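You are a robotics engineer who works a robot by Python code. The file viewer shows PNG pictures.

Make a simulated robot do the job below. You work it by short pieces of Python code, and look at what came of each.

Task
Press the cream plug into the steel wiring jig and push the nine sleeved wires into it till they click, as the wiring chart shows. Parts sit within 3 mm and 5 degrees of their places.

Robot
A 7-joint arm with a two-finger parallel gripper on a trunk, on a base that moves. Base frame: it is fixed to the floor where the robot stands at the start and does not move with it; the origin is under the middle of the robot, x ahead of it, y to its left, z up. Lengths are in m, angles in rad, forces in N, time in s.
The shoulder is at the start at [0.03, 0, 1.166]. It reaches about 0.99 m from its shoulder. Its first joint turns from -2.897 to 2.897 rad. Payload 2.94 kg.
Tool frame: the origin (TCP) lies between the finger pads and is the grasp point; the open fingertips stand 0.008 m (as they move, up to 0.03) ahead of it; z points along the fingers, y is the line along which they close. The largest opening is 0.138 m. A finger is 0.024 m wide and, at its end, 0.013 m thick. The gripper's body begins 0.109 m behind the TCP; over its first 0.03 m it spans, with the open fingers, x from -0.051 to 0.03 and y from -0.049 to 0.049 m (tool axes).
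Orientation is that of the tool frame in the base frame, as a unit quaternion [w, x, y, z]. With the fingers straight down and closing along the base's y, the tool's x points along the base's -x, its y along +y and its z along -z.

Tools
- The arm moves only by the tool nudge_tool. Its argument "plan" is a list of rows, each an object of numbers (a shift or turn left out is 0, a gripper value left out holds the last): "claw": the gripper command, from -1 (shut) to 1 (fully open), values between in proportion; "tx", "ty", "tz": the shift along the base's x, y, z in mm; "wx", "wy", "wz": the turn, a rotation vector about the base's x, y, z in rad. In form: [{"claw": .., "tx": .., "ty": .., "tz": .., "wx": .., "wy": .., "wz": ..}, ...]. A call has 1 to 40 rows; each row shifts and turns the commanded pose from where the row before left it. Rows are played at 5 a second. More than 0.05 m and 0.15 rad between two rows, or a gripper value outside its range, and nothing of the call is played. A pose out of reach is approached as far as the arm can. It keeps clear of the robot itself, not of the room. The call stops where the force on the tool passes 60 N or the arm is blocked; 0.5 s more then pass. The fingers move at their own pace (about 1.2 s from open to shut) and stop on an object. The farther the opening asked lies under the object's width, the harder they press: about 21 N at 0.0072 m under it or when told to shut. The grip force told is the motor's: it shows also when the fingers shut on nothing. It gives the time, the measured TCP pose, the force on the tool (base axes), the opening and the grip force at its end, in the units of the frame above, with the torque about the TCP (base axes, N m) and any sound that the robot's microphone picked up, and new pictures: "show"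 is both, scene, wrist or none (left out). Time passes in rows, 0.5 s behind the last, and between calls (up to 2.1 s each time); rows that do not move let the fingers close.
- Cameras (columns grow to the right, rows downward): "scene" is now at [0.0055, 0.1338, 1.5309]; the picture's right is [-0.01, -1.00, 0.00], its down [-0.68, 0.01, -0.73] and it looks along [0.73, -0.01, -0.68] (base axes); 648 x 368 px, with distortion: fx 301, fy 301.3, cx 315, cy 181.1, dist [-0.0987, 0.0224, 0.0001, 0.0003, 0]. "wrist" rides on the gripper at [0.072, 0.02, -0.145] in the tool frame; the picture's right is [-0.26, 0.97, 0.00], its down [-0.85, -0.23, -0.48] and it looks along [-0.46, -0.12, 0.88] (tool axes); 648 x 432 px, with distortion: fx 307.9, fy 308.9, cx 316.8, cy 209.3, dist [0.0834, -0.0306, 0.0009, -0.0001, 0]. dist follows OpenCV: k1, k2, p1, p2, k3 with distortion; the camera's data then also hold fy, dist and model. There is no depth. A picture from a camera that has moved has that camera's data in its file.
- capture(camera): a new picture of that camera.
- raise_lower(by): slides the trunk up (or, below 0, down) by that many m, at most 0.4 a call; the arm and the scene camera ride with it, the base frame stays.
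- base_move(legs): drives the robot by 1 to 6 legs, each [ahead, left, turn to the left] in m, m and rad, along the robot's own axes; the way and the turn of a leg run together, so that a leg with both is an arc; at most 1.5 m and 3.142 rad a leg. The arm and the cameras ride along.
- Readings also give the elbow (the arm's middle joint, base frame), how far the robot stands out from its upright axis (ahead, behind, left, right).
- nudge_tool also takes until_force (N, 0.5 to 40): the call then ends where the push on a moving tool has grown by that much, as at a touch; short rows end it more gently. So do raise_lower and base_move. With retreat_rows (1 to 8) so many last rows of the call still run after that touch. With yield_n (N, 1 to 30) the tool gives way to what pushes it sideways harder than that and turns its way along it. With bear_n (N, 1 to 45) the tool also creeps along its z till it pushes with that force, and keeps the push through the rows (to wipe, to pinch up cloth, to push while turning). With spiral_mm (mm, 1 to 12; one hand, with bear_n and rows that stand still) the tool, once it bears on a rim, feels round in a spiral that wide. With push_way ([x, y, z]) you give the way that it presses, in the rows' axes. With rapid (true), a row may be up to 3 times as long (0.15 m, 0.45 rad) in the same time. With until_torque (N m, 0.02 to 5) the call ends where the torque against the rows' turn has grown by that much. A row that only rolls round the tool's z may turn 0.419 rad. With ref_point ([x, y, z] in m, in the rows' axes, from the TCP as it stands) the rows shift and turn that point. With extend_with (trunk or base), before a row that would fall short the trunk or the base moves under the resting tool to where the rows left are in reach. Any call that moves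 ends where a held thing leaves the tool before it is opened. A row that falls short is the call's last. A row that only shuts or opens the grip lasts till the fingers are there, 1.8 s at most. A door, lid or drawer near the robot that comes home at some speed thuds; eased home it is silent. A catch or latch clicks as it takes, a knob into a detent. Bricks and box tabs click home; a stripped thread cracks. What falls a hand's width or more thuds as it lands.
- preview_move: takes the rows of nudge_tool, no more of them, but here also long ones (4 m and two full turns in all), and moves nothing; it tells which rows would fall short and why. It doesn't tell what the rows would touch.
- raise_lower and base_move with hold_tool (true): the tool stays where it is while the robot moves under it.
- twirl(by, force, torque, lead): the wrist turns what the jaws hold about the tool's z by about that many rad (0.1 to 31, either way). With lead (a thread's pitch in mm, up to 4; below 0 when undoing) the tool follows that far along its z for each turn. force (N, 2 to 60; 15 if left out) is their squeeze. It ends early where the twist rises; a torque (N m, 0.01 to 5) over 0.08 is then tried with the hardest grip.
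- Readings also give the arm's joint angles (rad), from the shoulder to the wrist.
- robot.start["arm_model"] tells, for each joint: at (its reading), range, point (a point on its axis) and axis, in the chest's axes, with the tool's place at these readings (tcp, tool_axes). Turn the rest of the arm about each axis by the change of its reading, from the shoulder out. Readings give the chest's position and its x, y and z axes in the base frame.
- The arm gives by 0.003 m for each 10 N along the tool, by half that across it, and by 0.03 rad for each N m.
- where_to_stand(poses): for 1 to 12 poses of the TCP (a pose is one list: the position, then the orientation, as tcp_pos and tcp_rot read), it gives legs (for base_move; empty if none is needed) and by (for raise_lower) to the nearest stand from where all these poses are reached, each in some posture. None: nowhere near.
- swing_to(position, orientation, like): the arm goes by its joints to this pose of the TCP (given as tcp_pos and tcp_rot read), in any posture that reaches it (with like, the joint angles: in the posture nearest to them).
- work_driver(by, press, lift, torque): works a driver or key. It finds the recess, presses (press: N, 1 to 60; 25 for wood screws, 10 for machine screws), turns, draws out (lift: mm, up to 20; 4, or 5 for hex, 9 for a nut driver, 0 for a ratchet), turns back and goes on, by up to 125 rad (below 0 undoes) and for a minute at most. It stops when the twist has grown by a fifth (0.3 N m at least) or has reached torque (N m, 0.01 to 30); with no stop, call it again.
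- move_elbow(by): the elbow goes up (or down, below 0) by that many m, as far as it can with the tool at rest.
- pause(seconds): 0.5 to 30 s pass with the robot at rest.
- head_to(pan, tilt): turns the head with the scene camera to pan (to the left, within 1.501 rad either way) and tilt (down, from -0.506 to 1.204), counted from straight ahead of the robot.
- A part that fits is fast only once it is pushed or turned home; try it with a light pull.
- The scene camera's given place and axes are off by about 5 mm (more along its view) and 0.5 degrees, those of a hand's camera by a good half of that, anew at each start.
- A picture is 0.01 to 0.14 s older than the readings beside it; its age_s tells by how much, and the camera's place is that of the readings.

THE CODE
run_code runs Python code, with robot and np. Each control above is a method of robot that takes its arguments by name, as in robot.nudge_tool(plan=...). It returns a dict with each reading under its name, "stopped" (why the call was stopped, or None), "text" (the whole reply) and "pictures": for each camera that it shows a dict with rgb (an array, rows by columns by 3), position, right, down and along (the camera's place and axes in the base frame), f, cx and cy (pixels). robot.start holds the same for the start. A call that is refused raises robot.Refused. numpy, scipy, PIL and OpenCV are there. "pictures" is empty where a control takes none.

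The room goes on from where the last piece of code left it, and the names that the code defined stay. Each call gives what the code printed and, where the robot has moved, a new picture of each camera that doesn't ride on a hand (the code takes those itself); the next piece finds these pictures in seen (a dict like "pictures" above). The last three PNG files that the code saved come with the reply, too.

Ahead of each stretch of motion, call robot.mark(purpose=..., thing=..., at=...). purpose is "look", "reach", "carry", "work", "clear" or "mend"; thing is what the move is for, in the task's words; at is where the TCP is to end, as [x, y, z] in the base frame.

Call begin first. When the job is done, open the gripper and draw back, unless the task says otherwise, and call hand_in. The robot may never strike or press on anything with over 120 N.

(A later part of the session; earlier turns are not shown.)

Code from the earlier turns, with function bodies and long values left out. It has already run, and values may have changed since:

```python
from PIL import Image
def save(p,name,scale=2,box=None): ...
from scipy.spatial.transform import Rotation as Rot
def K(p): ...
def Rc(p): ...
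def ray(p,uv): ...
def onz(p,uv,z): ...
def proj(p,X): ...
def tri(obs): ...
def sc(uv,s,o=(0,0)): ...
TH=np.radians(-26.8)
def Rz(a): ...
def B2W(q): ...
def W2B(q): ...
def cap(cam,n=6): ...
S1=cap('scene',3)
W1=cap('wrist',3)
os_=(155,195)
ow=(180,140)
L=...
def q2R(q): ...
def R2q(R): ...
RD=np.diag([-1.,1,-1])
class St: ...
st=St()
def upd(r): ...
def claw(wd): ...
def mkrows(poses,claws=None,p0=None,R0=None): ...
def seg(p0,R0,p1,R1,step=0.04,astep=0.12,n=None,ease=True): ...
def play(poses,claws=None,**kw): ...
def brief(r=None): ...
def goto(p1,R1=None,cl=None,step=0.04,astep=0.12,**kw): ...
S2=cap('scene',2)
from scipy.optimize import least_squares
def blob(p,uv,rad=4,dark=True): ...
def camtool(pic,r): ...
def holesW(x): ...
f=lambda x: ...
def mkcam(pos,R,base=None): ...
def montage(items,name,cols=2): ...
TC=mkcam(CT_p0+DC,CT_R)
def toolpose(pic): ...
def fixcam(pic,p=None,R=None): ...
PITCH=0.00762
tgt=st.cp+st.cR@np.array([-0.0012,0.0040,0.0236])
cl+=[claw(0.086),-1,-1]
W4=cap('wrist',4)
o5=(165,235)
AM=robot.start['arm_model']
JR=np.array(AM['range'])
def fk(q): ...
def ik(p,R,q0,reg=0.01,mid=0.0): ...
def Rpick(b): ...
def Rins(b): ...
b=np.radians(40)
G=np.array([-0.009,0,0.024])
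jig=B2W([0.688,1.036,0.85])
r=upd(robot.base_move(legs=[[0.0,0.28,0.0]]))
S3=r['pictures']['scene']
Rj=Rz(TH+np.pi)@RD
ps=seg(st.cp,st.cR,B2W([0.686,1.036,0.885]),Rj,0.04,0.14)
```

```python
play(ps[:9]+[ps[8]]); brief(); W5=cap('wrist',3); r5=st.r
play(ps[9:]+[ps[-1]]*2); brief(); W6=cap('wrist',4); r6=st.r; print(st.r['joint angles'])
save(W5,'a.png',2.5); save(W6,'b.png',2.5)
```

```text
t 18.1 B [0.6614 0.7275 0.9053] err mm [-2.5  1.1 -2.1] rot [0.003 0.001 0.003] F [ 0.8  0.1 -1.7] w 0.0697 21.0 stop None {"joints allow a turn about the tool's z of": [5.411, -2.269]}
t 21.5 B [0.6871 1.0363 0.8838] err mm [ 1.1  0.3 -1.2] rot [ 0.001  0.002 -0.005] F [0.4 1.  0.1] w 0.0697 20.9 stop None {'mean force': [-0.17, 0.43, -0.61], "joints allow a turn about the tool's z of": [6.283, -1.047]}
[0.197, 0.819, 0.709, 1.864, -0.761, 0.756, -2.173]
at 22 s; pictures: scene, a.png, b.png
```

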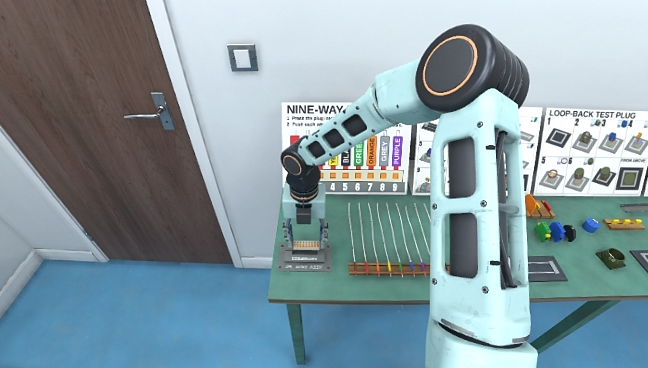

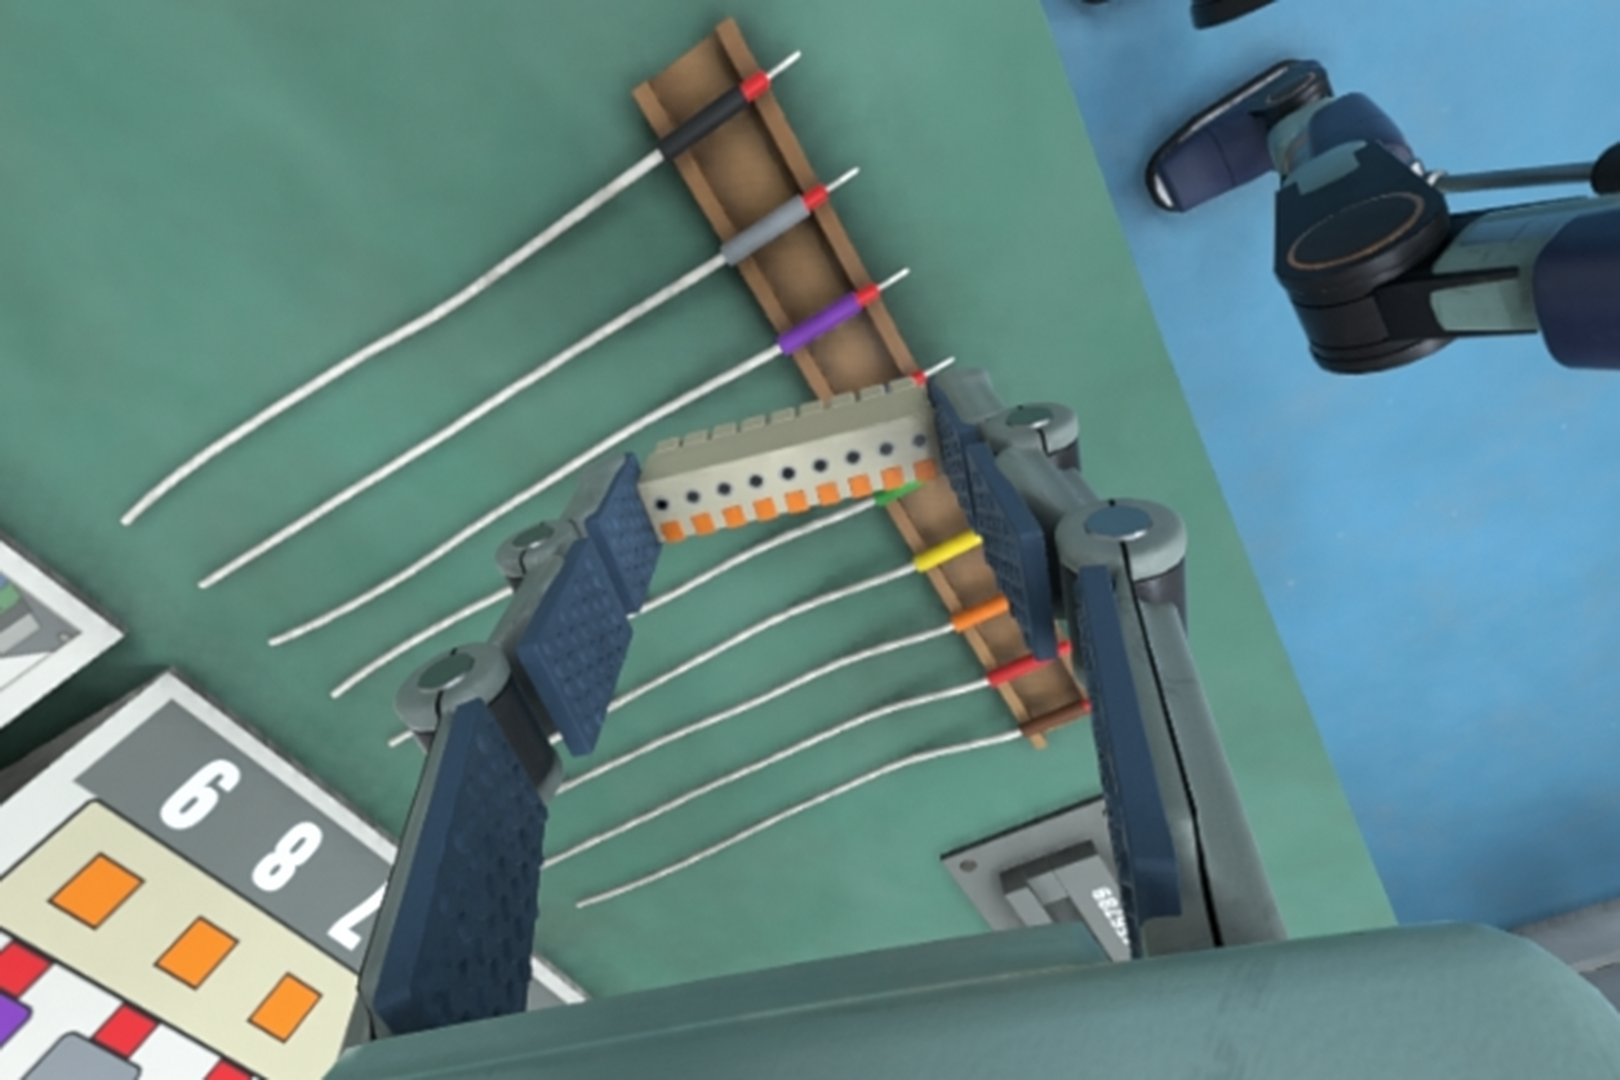

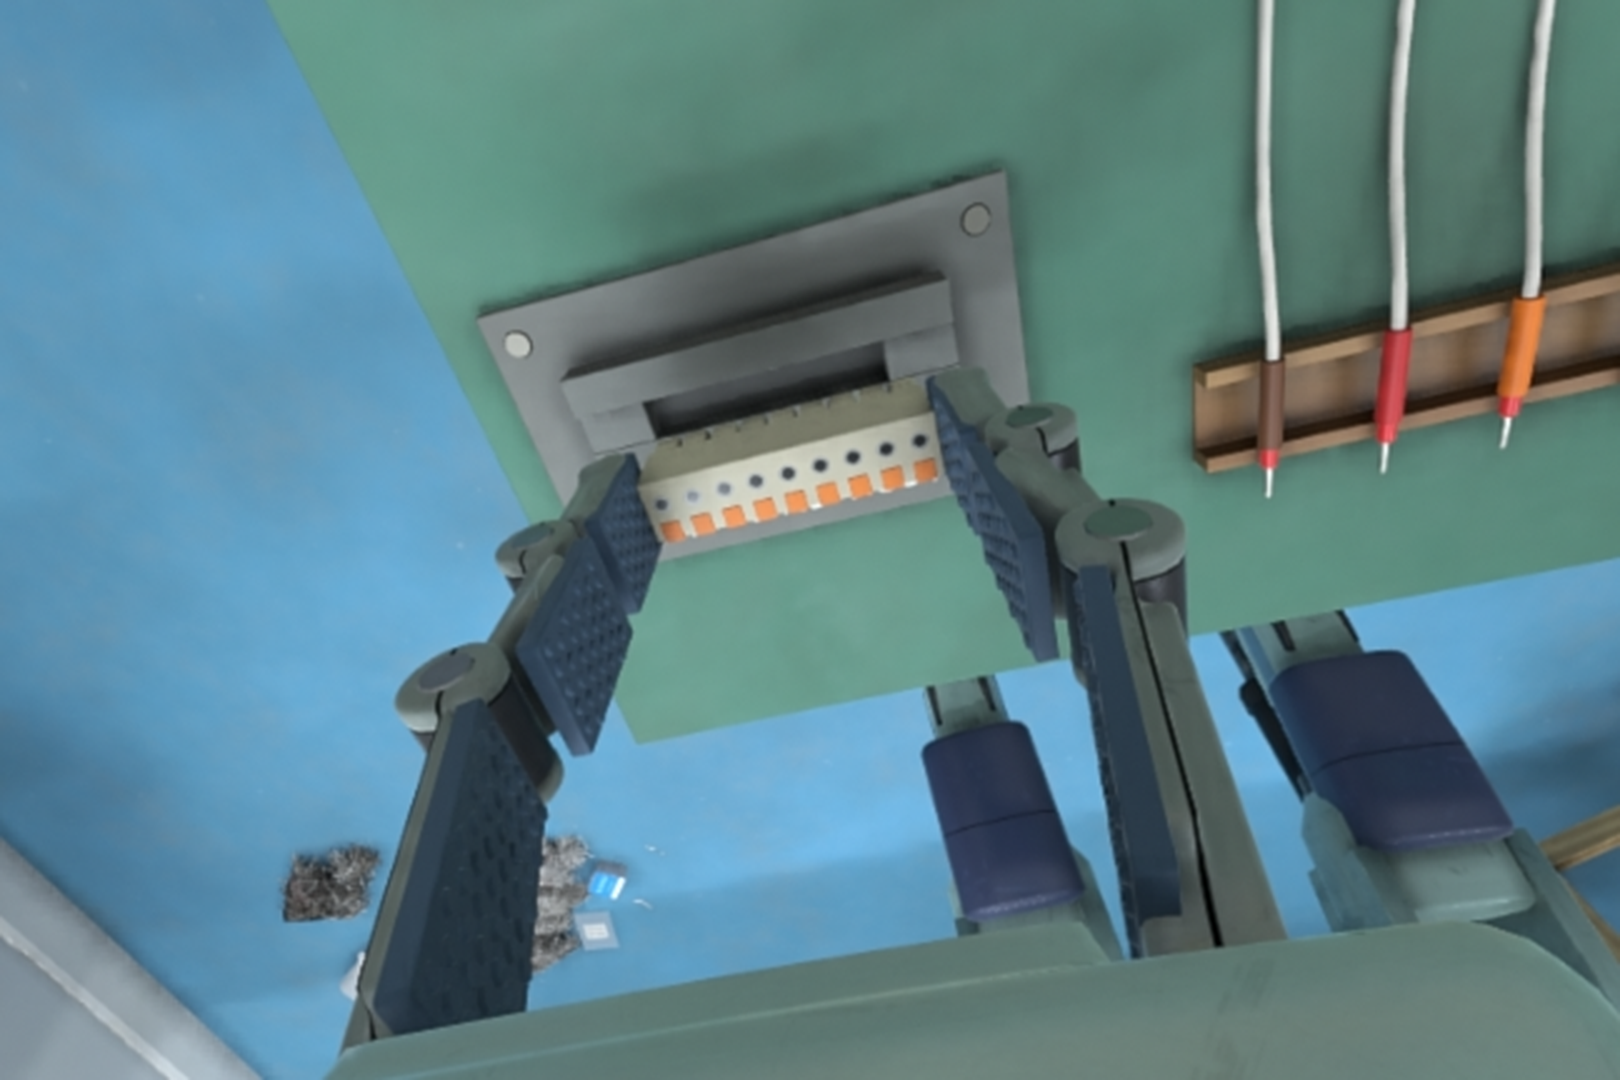

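```python
def save(p,name,scale=2,box=None,gam=1.0):
    a=p['rgbf'] if 'rgbf' in p else p['rgb'].astype(float)
    im=Image.fromarray((255*(np.clip(a,0,255)/255)**gam+.5).astype(np.uint8))
    if box: im=im.crop(box)
    im=im.resize((int(im.width*scale),int(im.height*scale)),Image.LANCZOS); im.save(name)
save(W6,'a.png',7,(185,60,420,230),.8); save(W5,'b.png',12,(365,240,455,390),.8); save(W5,'c.png',9,(240,0,400,160),.8)
```

```text
at 22 s; pictures: a.png, b.png, c.png
```

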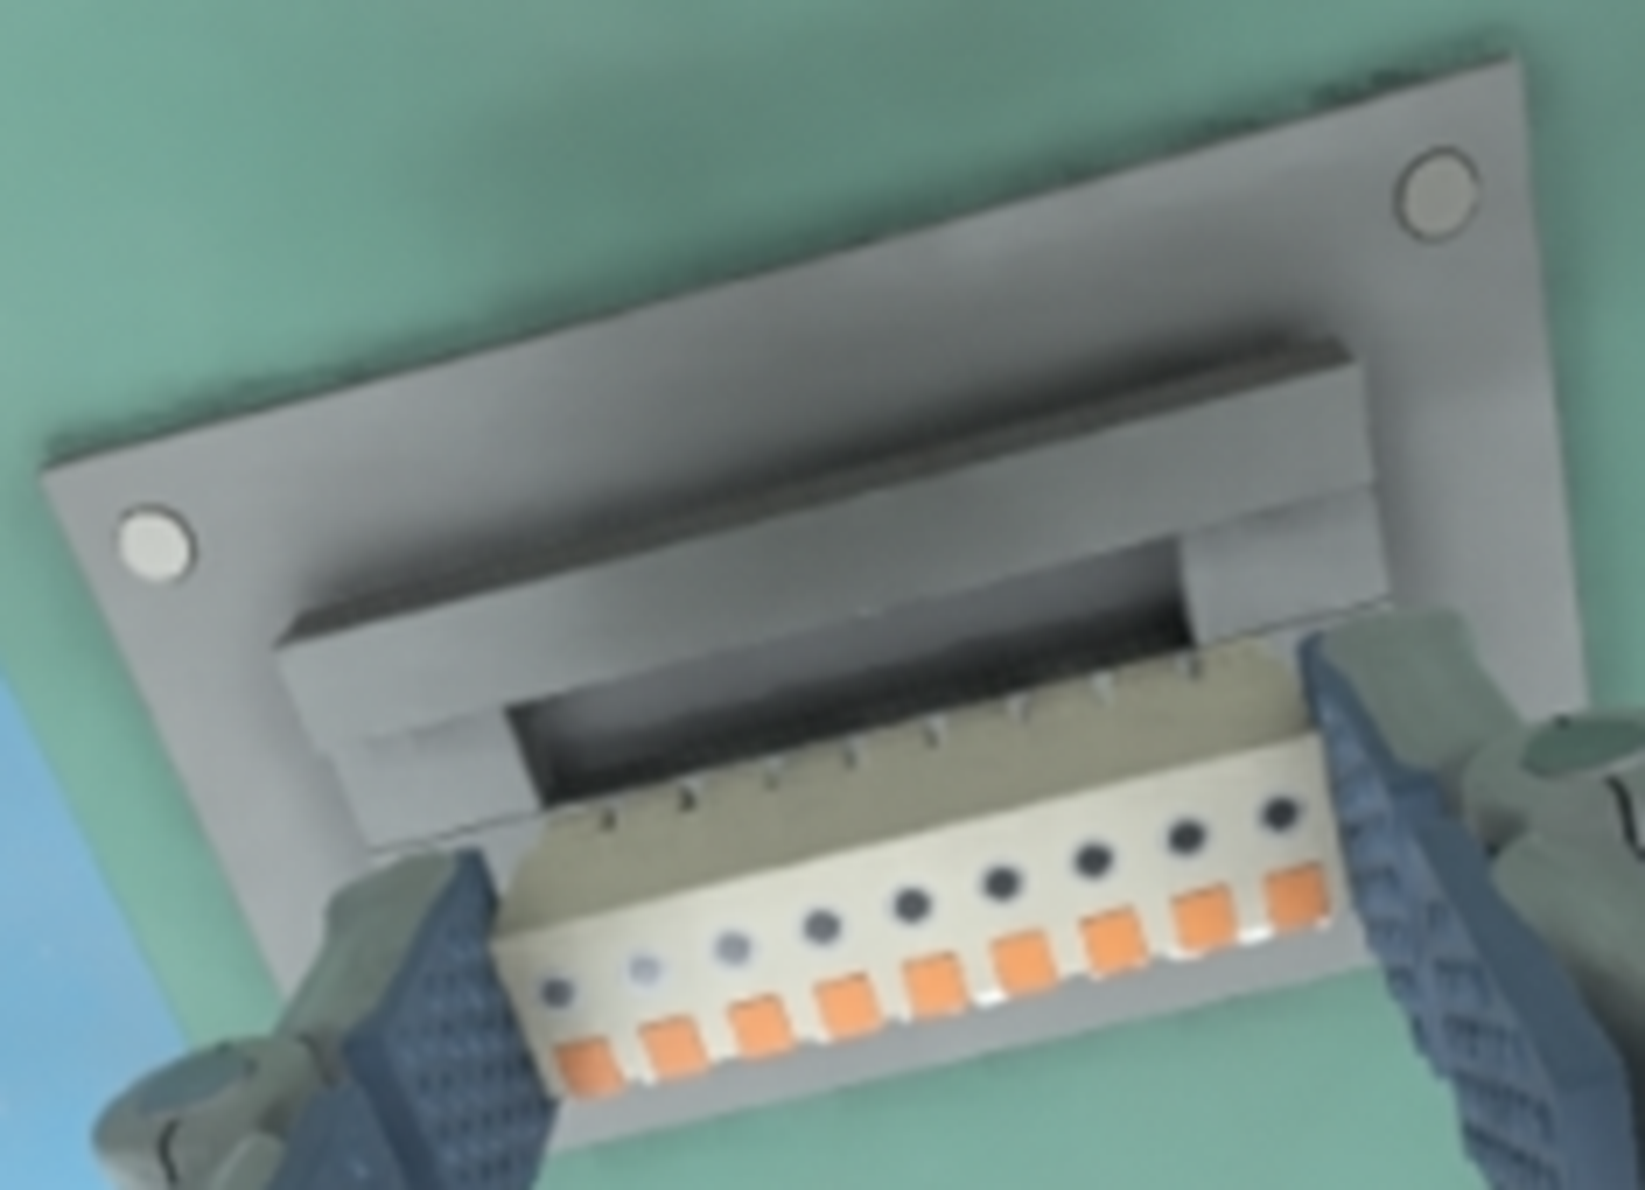

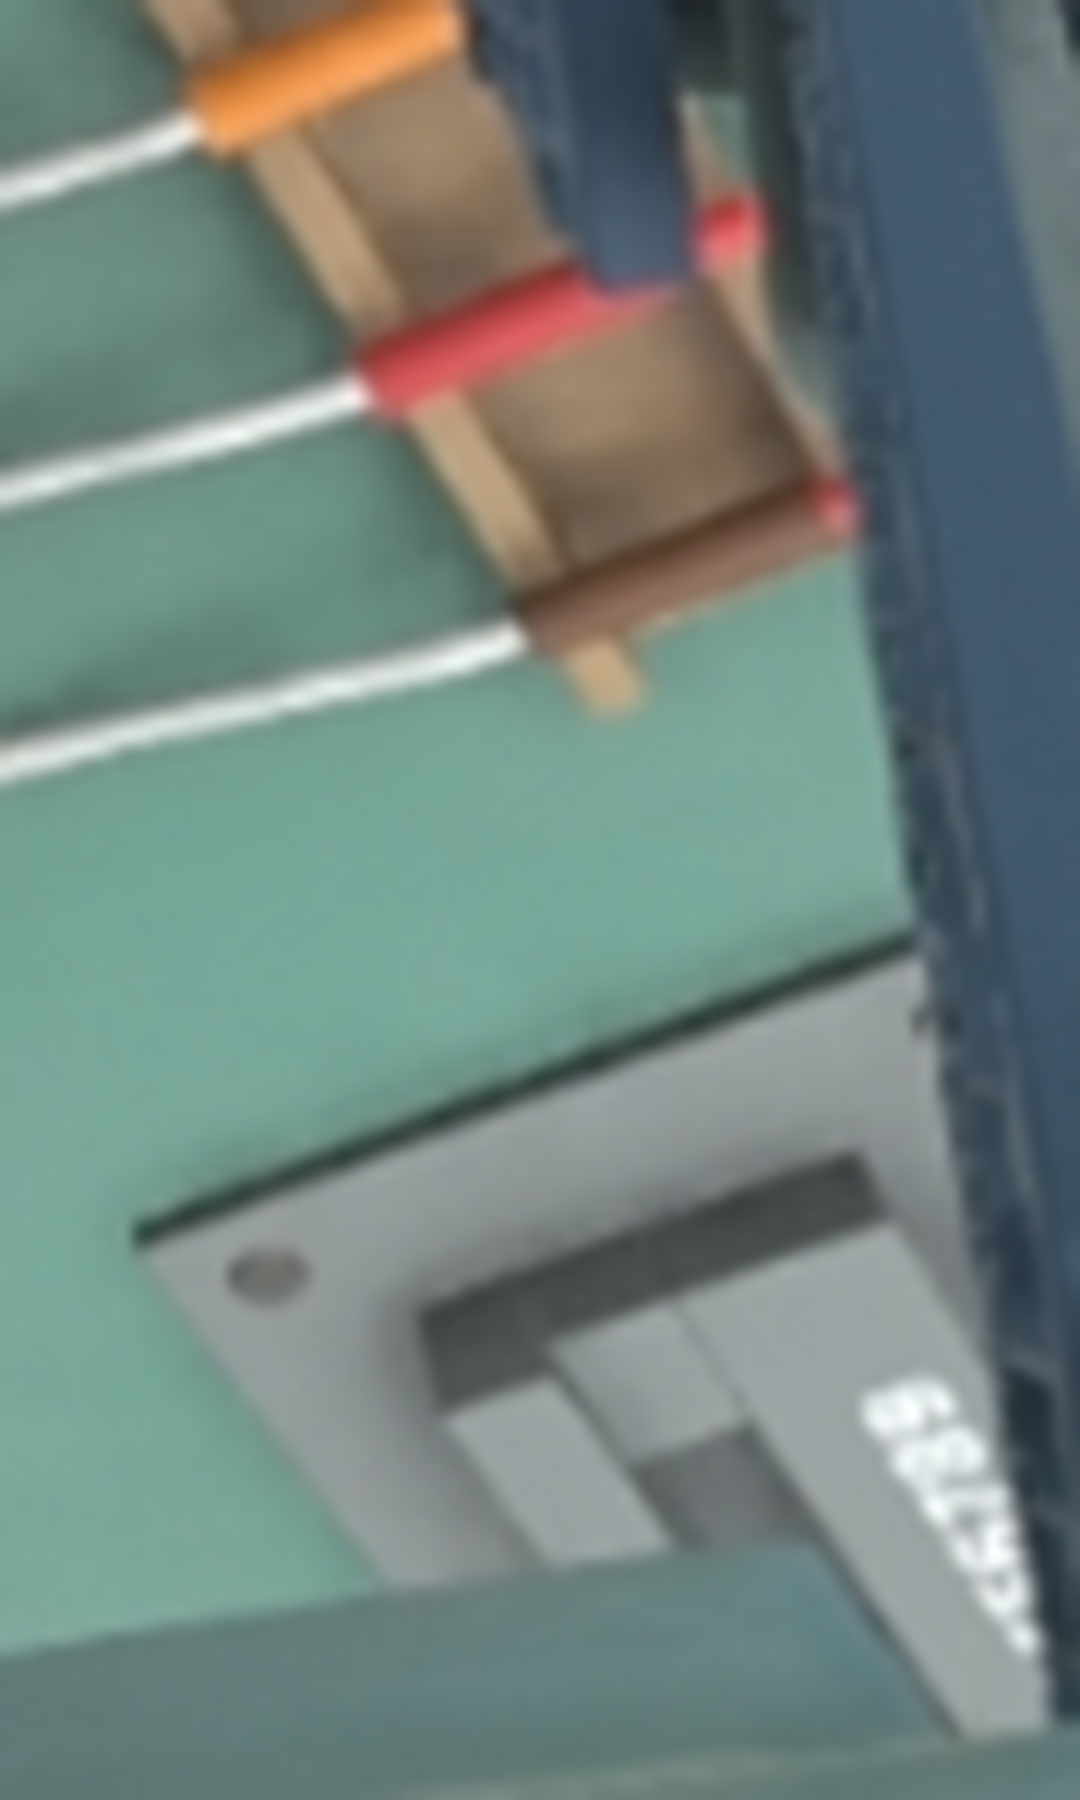

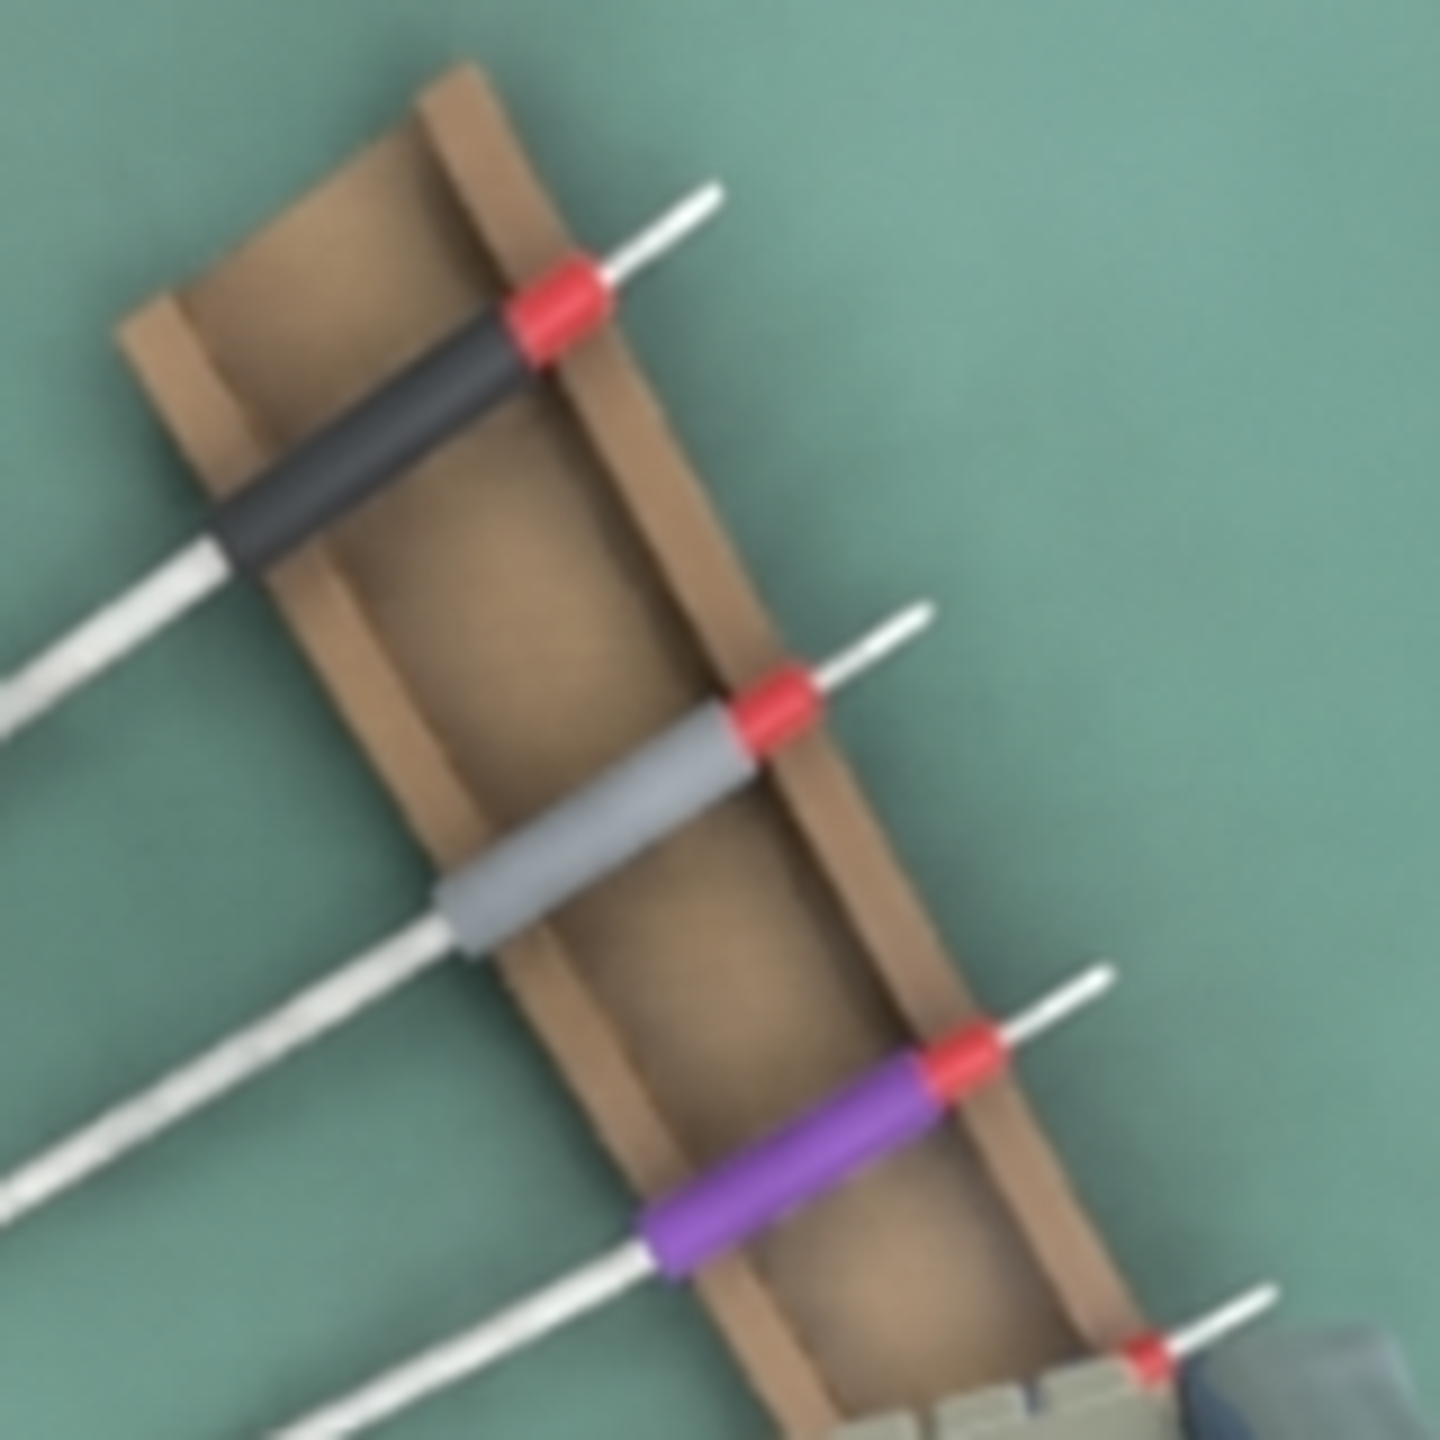

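```python
F5=fixcam(W5);F6=fixcam(W6);o6=(185,60);o5b=(365,240)
print(W2B(toolpose(W6)[0]),W2B(toolpose(W5)[0]))
for n,a,b in [('plate BR',(135,1250),sc((1520,60),7,o6)),('screw',(268,1275),sc((1438,194),7,o6)),('wall BR top',(445,1418),sc((1360,360),7,o6)),('wall BR bot',(415,1318),sc((1335,335),7,o6)),('wall FR top',(553,1375),sc((1376,480),7,o6)),('seam R',(672,1303),sc((1390,598),7,o6)),('slot FR',(752,1425),sc((1198,643),7,o6)),
 ('brown end',(528,630),sc((1273,360),2.5)),('red end',(370,387),sc((1399,329),2.5)),('orange end',(203,122),sc((1530,297),2.5)),('rail end',(618,712),sc((1204,381),2.5))]:
    X,e=tri([(F5,sc(a,12,o5b)),(F6,b)]); print(n,W2B(X),np.round(e,1).ravel())
H6=np.array([blob(W6,sc((557+(1280-557)*i/8,992+(813-992)*i/8),7,o6)) for i in range(9)])
def holesT(x): return np.array([x[:3]+Rot.from_rotvec([x[4],0,x[3]]).apply([0,1,0])*PITCH*(i-4) for i in range(9)])
o=least_squares(lambda x:(proj(TC,holesT(x))-H6).ravel(),[0,0,.014,0,0],x_scale=1e-3);print(o.x,np.abs(o.fun).max()); PH=o.x
for z in (.812,.815,.818):
    print(z,[np.round(W2B(onz(F6,sc(c,7,o6),z))[:2]*1000,1) for c in [(503,709),(540,808),(1180,533),(1198,643),(372,852),(1390,598),(277,648),(320,752),(1360,360),(1376,480)]])
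```

```text
[0.6871 1.036  0.8841] [0.6625 0.728  0.9074]
plate BR [0.7285 0.9664 0.8061] [ 0.5 -0.   0.2 -1.1]
screw [0.7191 0.9755 0.8066] [ 0.3 -0.   0.1 -0.6]
wall BR top [0.709  0.9868 0.8185] [ 0.3  0.   0.1 -0.6]
wall BR bot [0.7093 0.9872 0.8074] [ 0.3  0.   0.1 -0.6]
wall FR top [0.6977 0.987  0.8182] [ 0.5  0.1  0.2 -0.9]
seam R [0.6849 0.9872 0.8155] [ 0.6  0.1  0.1 -0.9]
slot FR [0.6854 1.0068 0.8154] [ 0.5  0.1  0.1 -0.7]
brown end [0.6617 0.9045 0.8153] [ 0.4  0.   0.2 -0.5]
red end [0.6617 0.8737 0.8157] [ 0.4 -0.   0.2 -0.5]
orange end [0.6613 0.8429 0.8158] [ 0.3 -0.   0.2 -0.5]
rail end [0.6594 0.9208 0.8118] [ 0.7  0.1  0.2 -1. ]
[0.0014 0.0001 0.0149 0.0168 0.0291] 0.31028454163364927
0.812 [array([ 696.2, 1078.9]), array([ 684.7, 1079.1]), array([ 695.4, 1006.2]), array([ 683.7, 1006.8]), array([ 684.6, 1098.4]), array([683.1, 987. ]), array([ 708.4, 1098.9]), array([ 696.7, 1099.2]), array([707.1, 986. ]), array([695.3, 986.4])]
0.815 [array([ 697., 1078.]), array([ 685.7, 1078.2]), array([ 696.3, 1006.4]), array([ 684.8, 1006.9]), array([ 685.7, 1097.3]), array([684.1, 987.4]), array([ 709.1, 1097.8]), array([ 697.6, 1098.1]), array([707.8, 986.4]), array([696.2, 986.8])]
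0.818 [array([ 697.9, 1077.1]), array([ 686.7, 1077.3]), array([ 697.2, 1006.5]), array([ 685.8, 1007.1]), array([ 686.7, 1096.1]), array([685.2, 987.8]), array([ 709.8, 1096.6]), array([ 698.5, 1096.9]), array([708.5, 986.8]), array([697.1, 987.2])]
at 22 s; pictures: none, as the robot has not moved
```

```python
H5=np.array([blob(W5,h) for h in H6]); H4=np.array([blob(W4,h) for h in H6]); print((H5-H4).mean(0),(H6-H4).mean(0))
o=least_squares(lambda x:(proj(TC,holesT(np.r_[x,0]))-H5).ravel(),[0,0,.014,0],x_scale=1e-3);print(o.x,np.abs(o.fun).max()); PH=o.x
tp,tR=toolpose(W6)
JP={'sL':((155,545),.8066),'sR':((1438,194),.8066),'wL':((277,648),.8183),'wR':((1360,360),.8183),'slL':((503,709),.8183),'slR':((1180,533),.8183),'pL':((40,472),.8064),'pR':((1520,60),.8064)}
JX={k:onz(F6,sc(c,7,o6),z) for k,(c,z) in JP.items()}
for a,b in [('sL','sR'),('wL','wR'),('slL','slR'),('pL','pR')]:
    d=W2B(JX[a]-JX[b]); print(W2B((JX[a]+JX[b])/2),np.arctan2(-d[0],d[1]),np.linalg.norm(d))
print('tool rot rel',W2B(Rot.from_matrix(tR@Rj.T).as_rotvec()))
yawj=-0.012
slot=B2W([0.6915,1.0420,0.8155])
Rj2=Rz(yawj+0.004+PH[3])@Rj
tg=slot-Rj2@PH[:3]; tg[2]=0.865; tg[:2]+=(st.cp-tp)[:2]*0.5
ps=seg(st.cp,st.cR,tg,Rj2,n=3); play(ps+[ps[-1]]); brief(); W7=cap('wrist',4); save(W7,'a.png',7,(175,65,420,235),.8)
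```

```text
[ 0.2099 -0.0791] [-0.0649 -0.1002]
[ 0.0021  0.0004  0.0131 -0.0003] 1.2945501376671018
[0.7196 1.0421 0.8066] -0.012383983695074471 0.13286693866847601
[0.7092 1.0417 0.8183] -0.011601757504209251 0.10964295382604188
[0.6976 1.0418 0.8183] -0.010306004767968549 0.07054635880185212
[0.729  1.0416 0.8064] -0.013876395308468396 0.14973259393143376
tool rot rel [ 0.0021  0.0028 -0.0052]
t 22.8 B [0.6889 1.0431 0.8636] err mm [ 0.1  0.7 -1.4] rot [0.003 0.005 0.002] F [-0.1 -0.  -1.3] w 0.0697 20.9 stop None {"joints allow a turn about the tool's z of": [6.283, -1.047]}
at 23 s; pictures: scene, a.png
```

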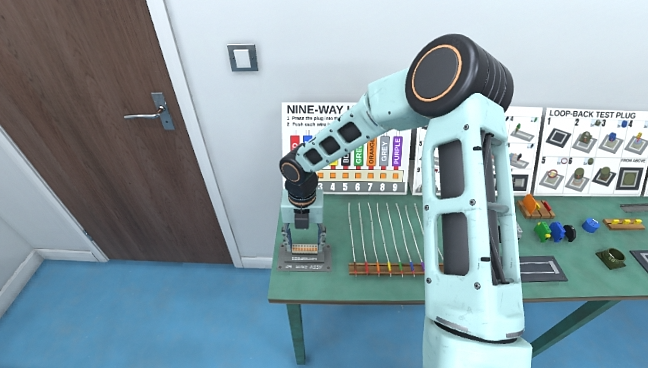

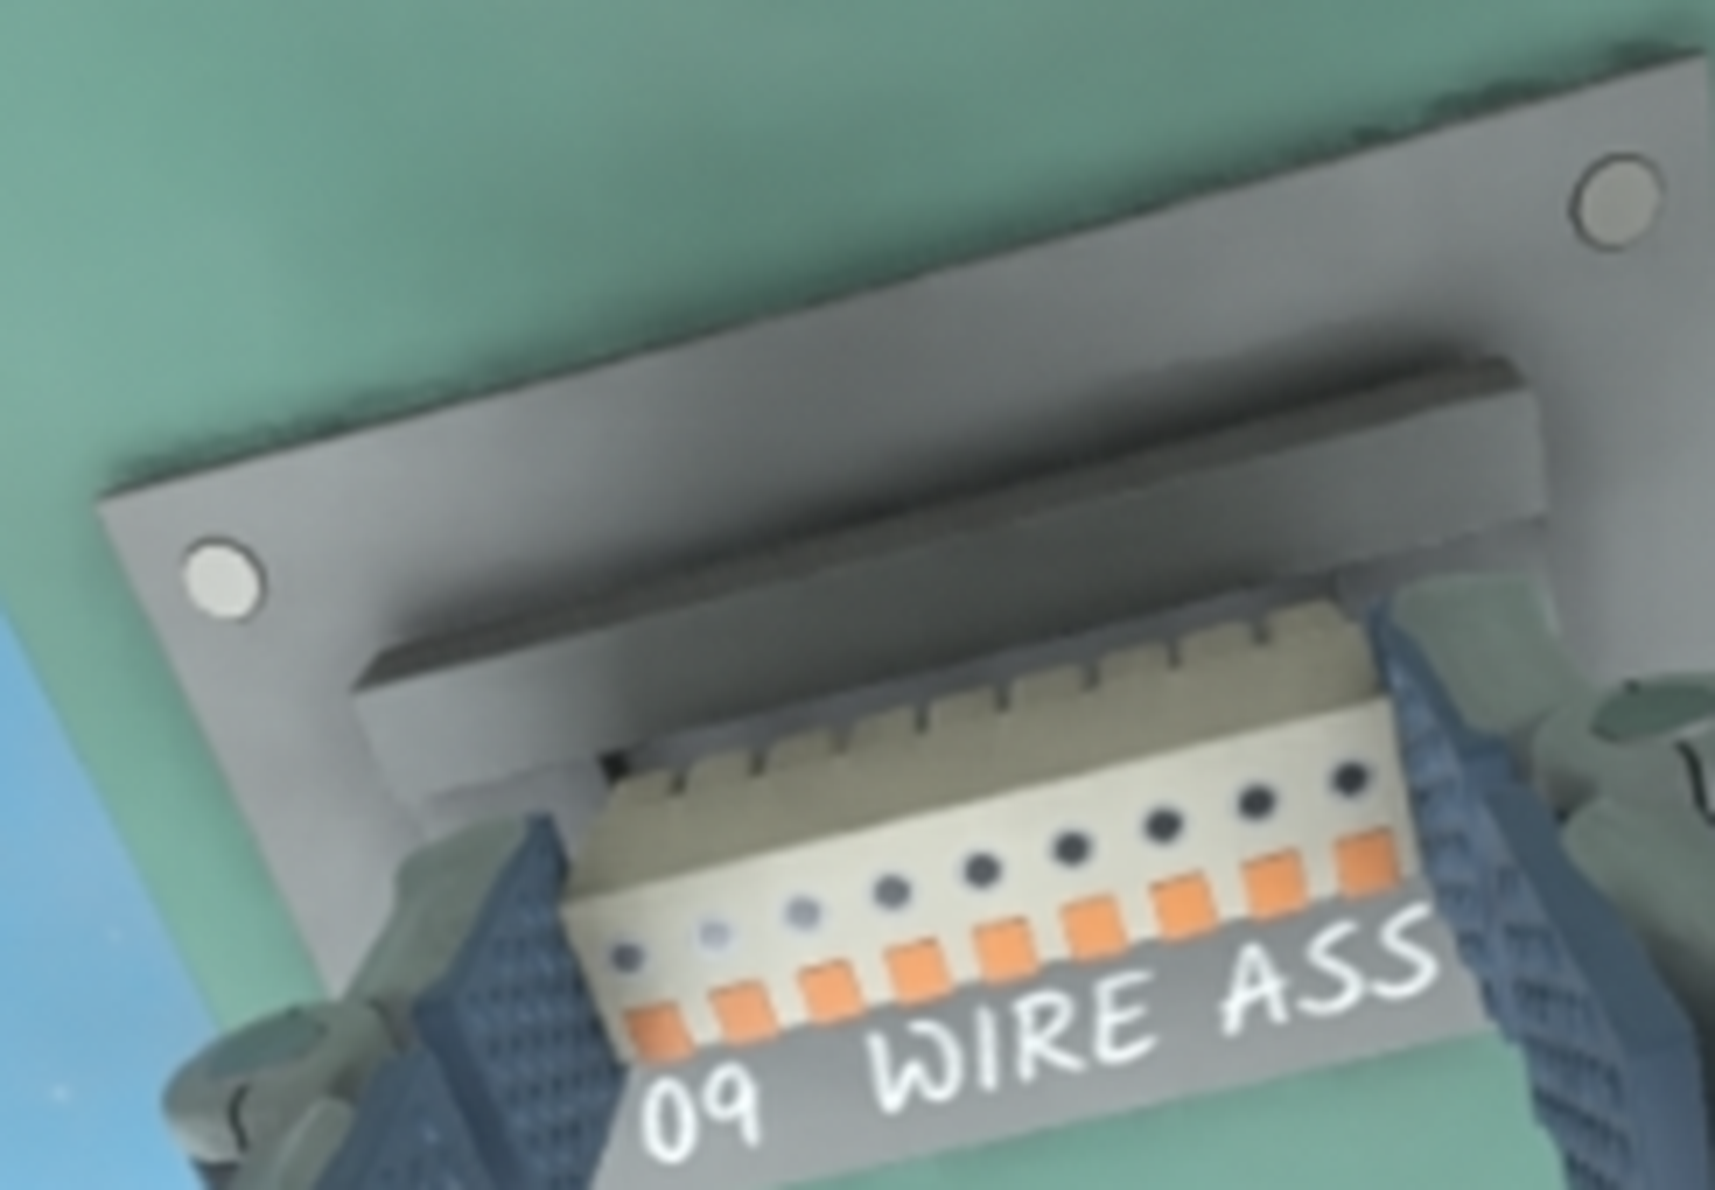

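```python
H4=np.array([blob(W4,h,3) for h in H6]); H7=np.array([blob(W7,h,3) for h in H6])
for Hk in (H4,H7):
    o=least_squares(lambda x:(proj(TC,holesT(np.r_[x,0]))-Hk).ravel(),[0,0,.014,0],x_scale=1e-3,loss='soft_l1',f_scale=.05);print(o.x,np.round(o.fun,2)); PH=o.x
def locate(pic,X,uv,sp=0.002,sr=0.002,spx=0.2):
    p0,R0=toolpose(pic)
    def f(x): return np.r_[(proj(fixcam(pic,p0+x[:3],Rot.from_rotvec(x[3:]).as_matrix()@R0),X)-uv).ravel()/spx,x[:3]/sp,x[3:]/sr]
    o=least_squares(f,np.zeros(6),x_scale=1e-3); return p0+o.x[:3],Rot.from_rotvec(o.x[3:]).as_matrix()@R0,o
o7=(175,65)
U7={'sL':(224,580),'sR':(1617,202),'wL':(352,693),'wR':(1535,385),'slL':(598,757),'slR':(1335,573),'pL':(96,504),'pR':(1705,55)}
p7,R7,o=locate(W7,np.array([JX[k] for k in U7]),np.array([sc(U7[k],7,o7) for k in U7])); print(o.x,np.round(o.fun[:-6]*.2,2))
print('tool',W2B(p7),'holes',W2B(p7+R7@PH[:3]),'rot',W2B(Rot.from_matrix(R7@Rj.T).as_rotvec()),'cmd',W2B(st.cp))
hw=np.array([W2B(p7+R7@h) for h in holesT(np.r_[PH,0])]);print(hw[[0,8]])
F7=fixcam(W7,p7,R7)
for h in (.024,.027,.03): print(h,[W2B(onz(F7,sc(c,7,o7),hw[4,2]-h)) for c in [(620,783),(1325,598)]])
```

```text
[0.0014 0.     0.0148 0.0006] [ 0.02 -0.08 -0.    0.   -0.02  0.08 -0.02  0.08 -0.05  0.01  0.04 -0.08  0.03 -0.03  0.05 -0.02 -0.08  0.04]
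[0.0015 0.     0.0145 0.0047] [ 0.26 -0.27  0.12  0.33 -0.29  0.14 -0.22  0.02 -0.16 -0.06 -0.   -0.11  0.   -0.04  0.04  0.01  0.03  0.1 ]
[ 0.0002  0.0006  0.0001 -0.0001 -0.     -0.0009] [-0.35  0.1  -0.13  0.04  0.23  0.14 -0.25 -0.16 -0.04  0.14 -0.24 -0.51  0.16 -0.1   0.57  0.34]
tool [0.6897 1.0412 0.8643] holes [0.6912 1.0411 0.8498] rot [ 0.0011  0.0025 -0.0062] cmd [0.6888 1.0424 0.865 ]
[[0.6915 1.0716 0.8499]
 [0.6909 1.0107 0.8498]]
0.024 [array([0.6977, 1.0737, 0.8258]), array([0.6975, 1.0082, 0.8258])]
0.027 [array([0.6966, 1.0746, 0.8228]), array([0.6965, 1.008 , 0.8228])]
0.03 [array([0.6956, 1.0755, 0.8198]), array([0.6954, 1.0078, 0.8198])]
at 23 s; pictures: none, as the robot has not moved
```

```python
robot.mark(purpose='work',thing='cream plug',at=list(B2W([0.689,1.043,0.848])))
p1=st.cp+B2W([0,0.0005,-0.002]); R1=Rz(-0.002)@st.cR
ps=[(p1,R1)]+seg(p1,R1,p1+[0,0,-0.016],R1,n=6,ease=False)
play(ps,until_force=6); brief(); print(st.r['text']); W8=cap('wrist',4); save(W8,'a.png',6,(165,65,440,245),.8)
```

```text
t 24.9 B [0.6907 1.0432 0.8491] err mm [0. 0. 0.] rot [0. 0. 0.] F [ 2.7  1.1 -1.7] w 0.0697 21.2 stop stopped in row 7: the force on the tool changed by as much as was asked; the commanded pose now lies on the row's line, as far along as the tool got {"joints allow a turn about the tool's z of": [6.283, -1.047], 'heard': 'snap', 'stopped in row 7': "the force on the tool changed by as much as was asked; the commanded pose now lies on the row's line, as far along as the tool got"}
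t: 24.9
tcp_pos: [1.0869, 0.6197, 0.8491]
tcp_rot: [0.001, 0.972, -0.236, 0.001]
force: [2.9, -0.2, -1.7]
ft_torque: [-0.05, 0.05, 0.01]
gripper_width: 0.0697
gripper_force: 21.2
joint angles: [0.14, 0.883, 0.649, 1.841, -0.813, 0.703, -2.121]
elbow: [0.8644, 0.5148, 1.3752]
joints allow a turn about the tool's z of: [6.283, -1.047]
trunk travel left (down, up): [-0.387, 0.067]
robot x, y, heading: [0.5788, 0.6718, -0.445]
stands out: [0.578, 0.283, 0.283, 0.283]
chest position: [0.5788, 0.6755, 1.1664]
chest axes: [[0.9034, -0.4288, -0.0004], [0.4288, 0.9034, -0.0001], [0.0004, -0.0001, 1.0]]
head pan, tilt: [-0.014, 0.75]
heard: snap
stopped in row 7: the force on the tool changed by as much as was asked; the commanded pose now lies on the row's line, as far along as the tool got
at 25 s; pictures: scene, a.png
```

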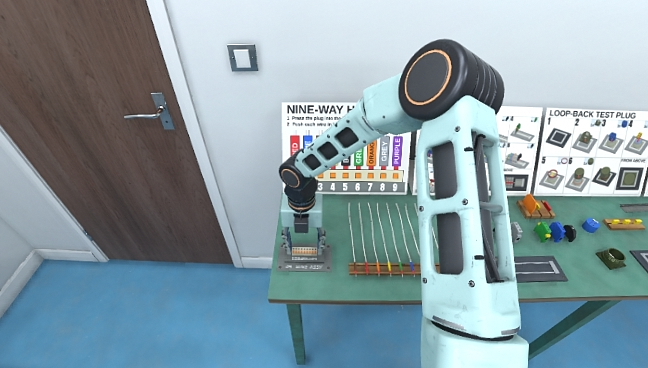

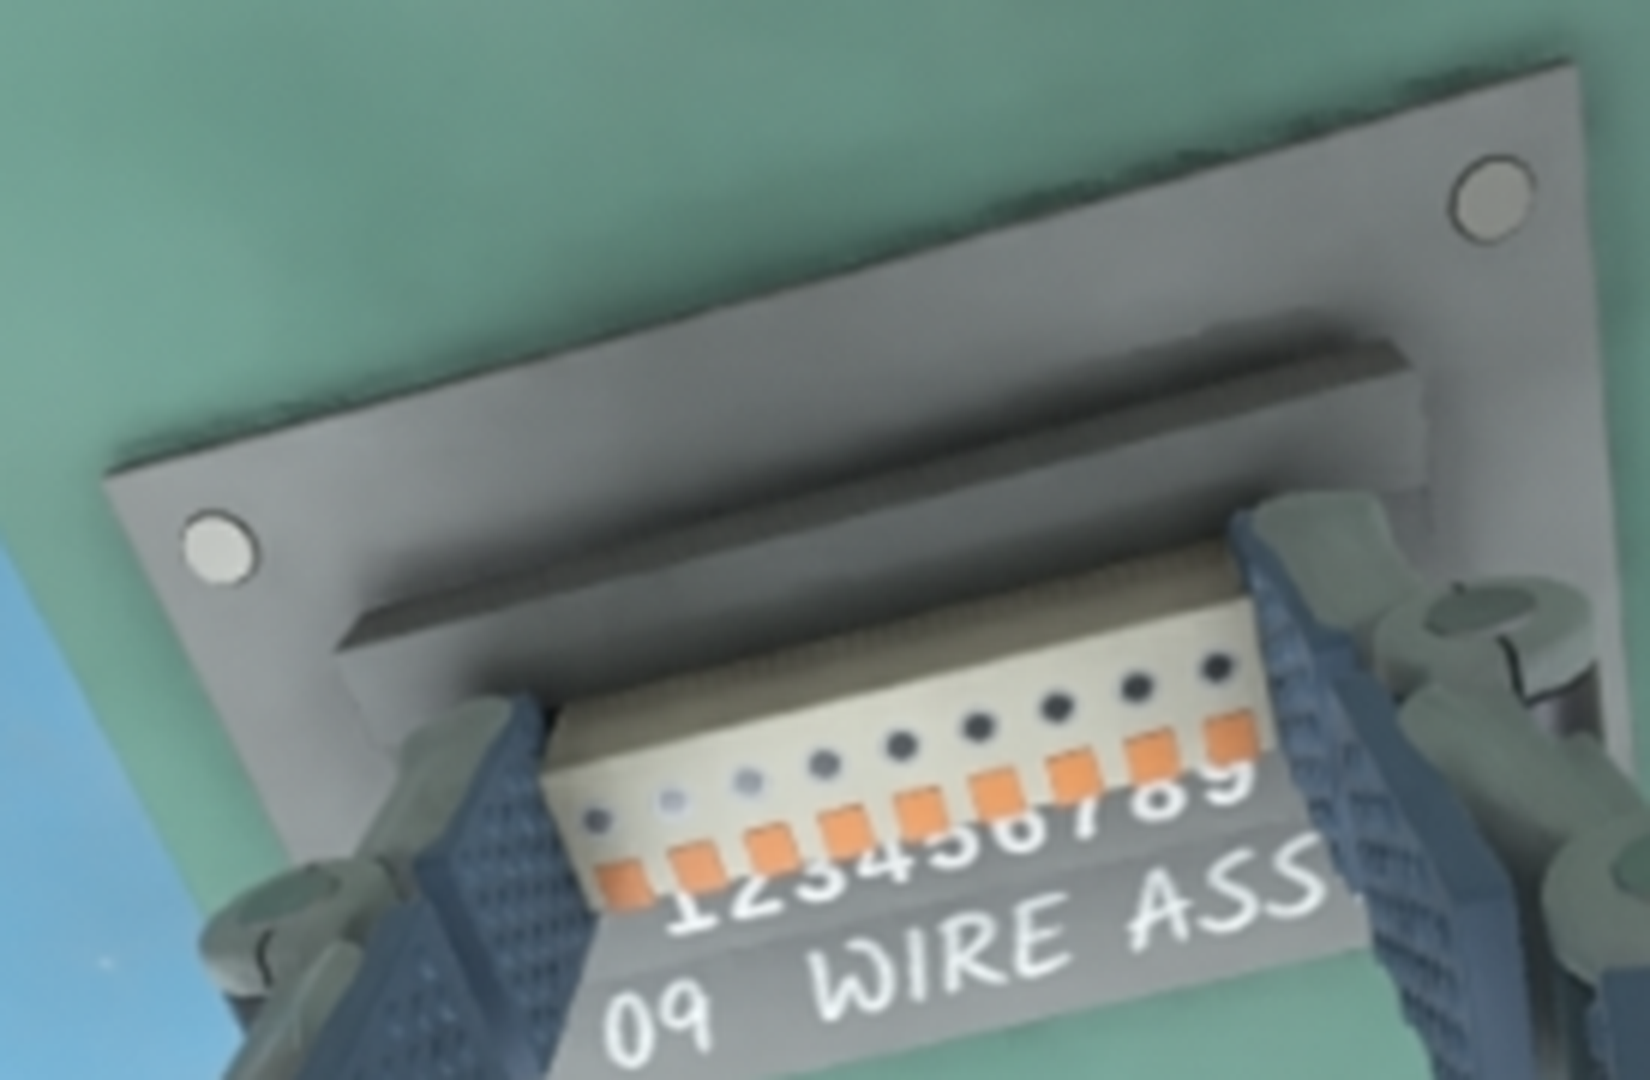

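```python
p0=st.cp.copy()
play([(p0+[0,0,-.002],st.cR),(p0+[0,0,-.004],st.cR)]); brief()
play([(p0+[0,0,-.001],st.cR),(p0+[0,0,.0012],st.cR)]); brief()
W8=cap('wrist',4); save(W8,'a.png',6,(165,65,440,245),.8); save(W8,'b.png',7,(480,40,648,220),.8)
```

```text
t 25.3 B [0.6907 1.0432 0.8491] err mm [0. 0. 4.] rot [0. 0. 0.] F [ 2.3 -0.8  8.1] w 0.0697 20.9 stop None {"joints allow a turn about the tool's z of": [6.283, -1.047]}
t 25.9 B [0.6907 1.0432 0.8491] err mm [ 0.   0.  -1.2] rot [ 0.    -0.002  0.   ] F [ 2.6  2.1 -5.1] w 0.0697 20.8 stop None {"joints allow a turn about the tool's z of": [6.283, -1.047]}
at 26 s; pictures: scene, a.png, b.png
```

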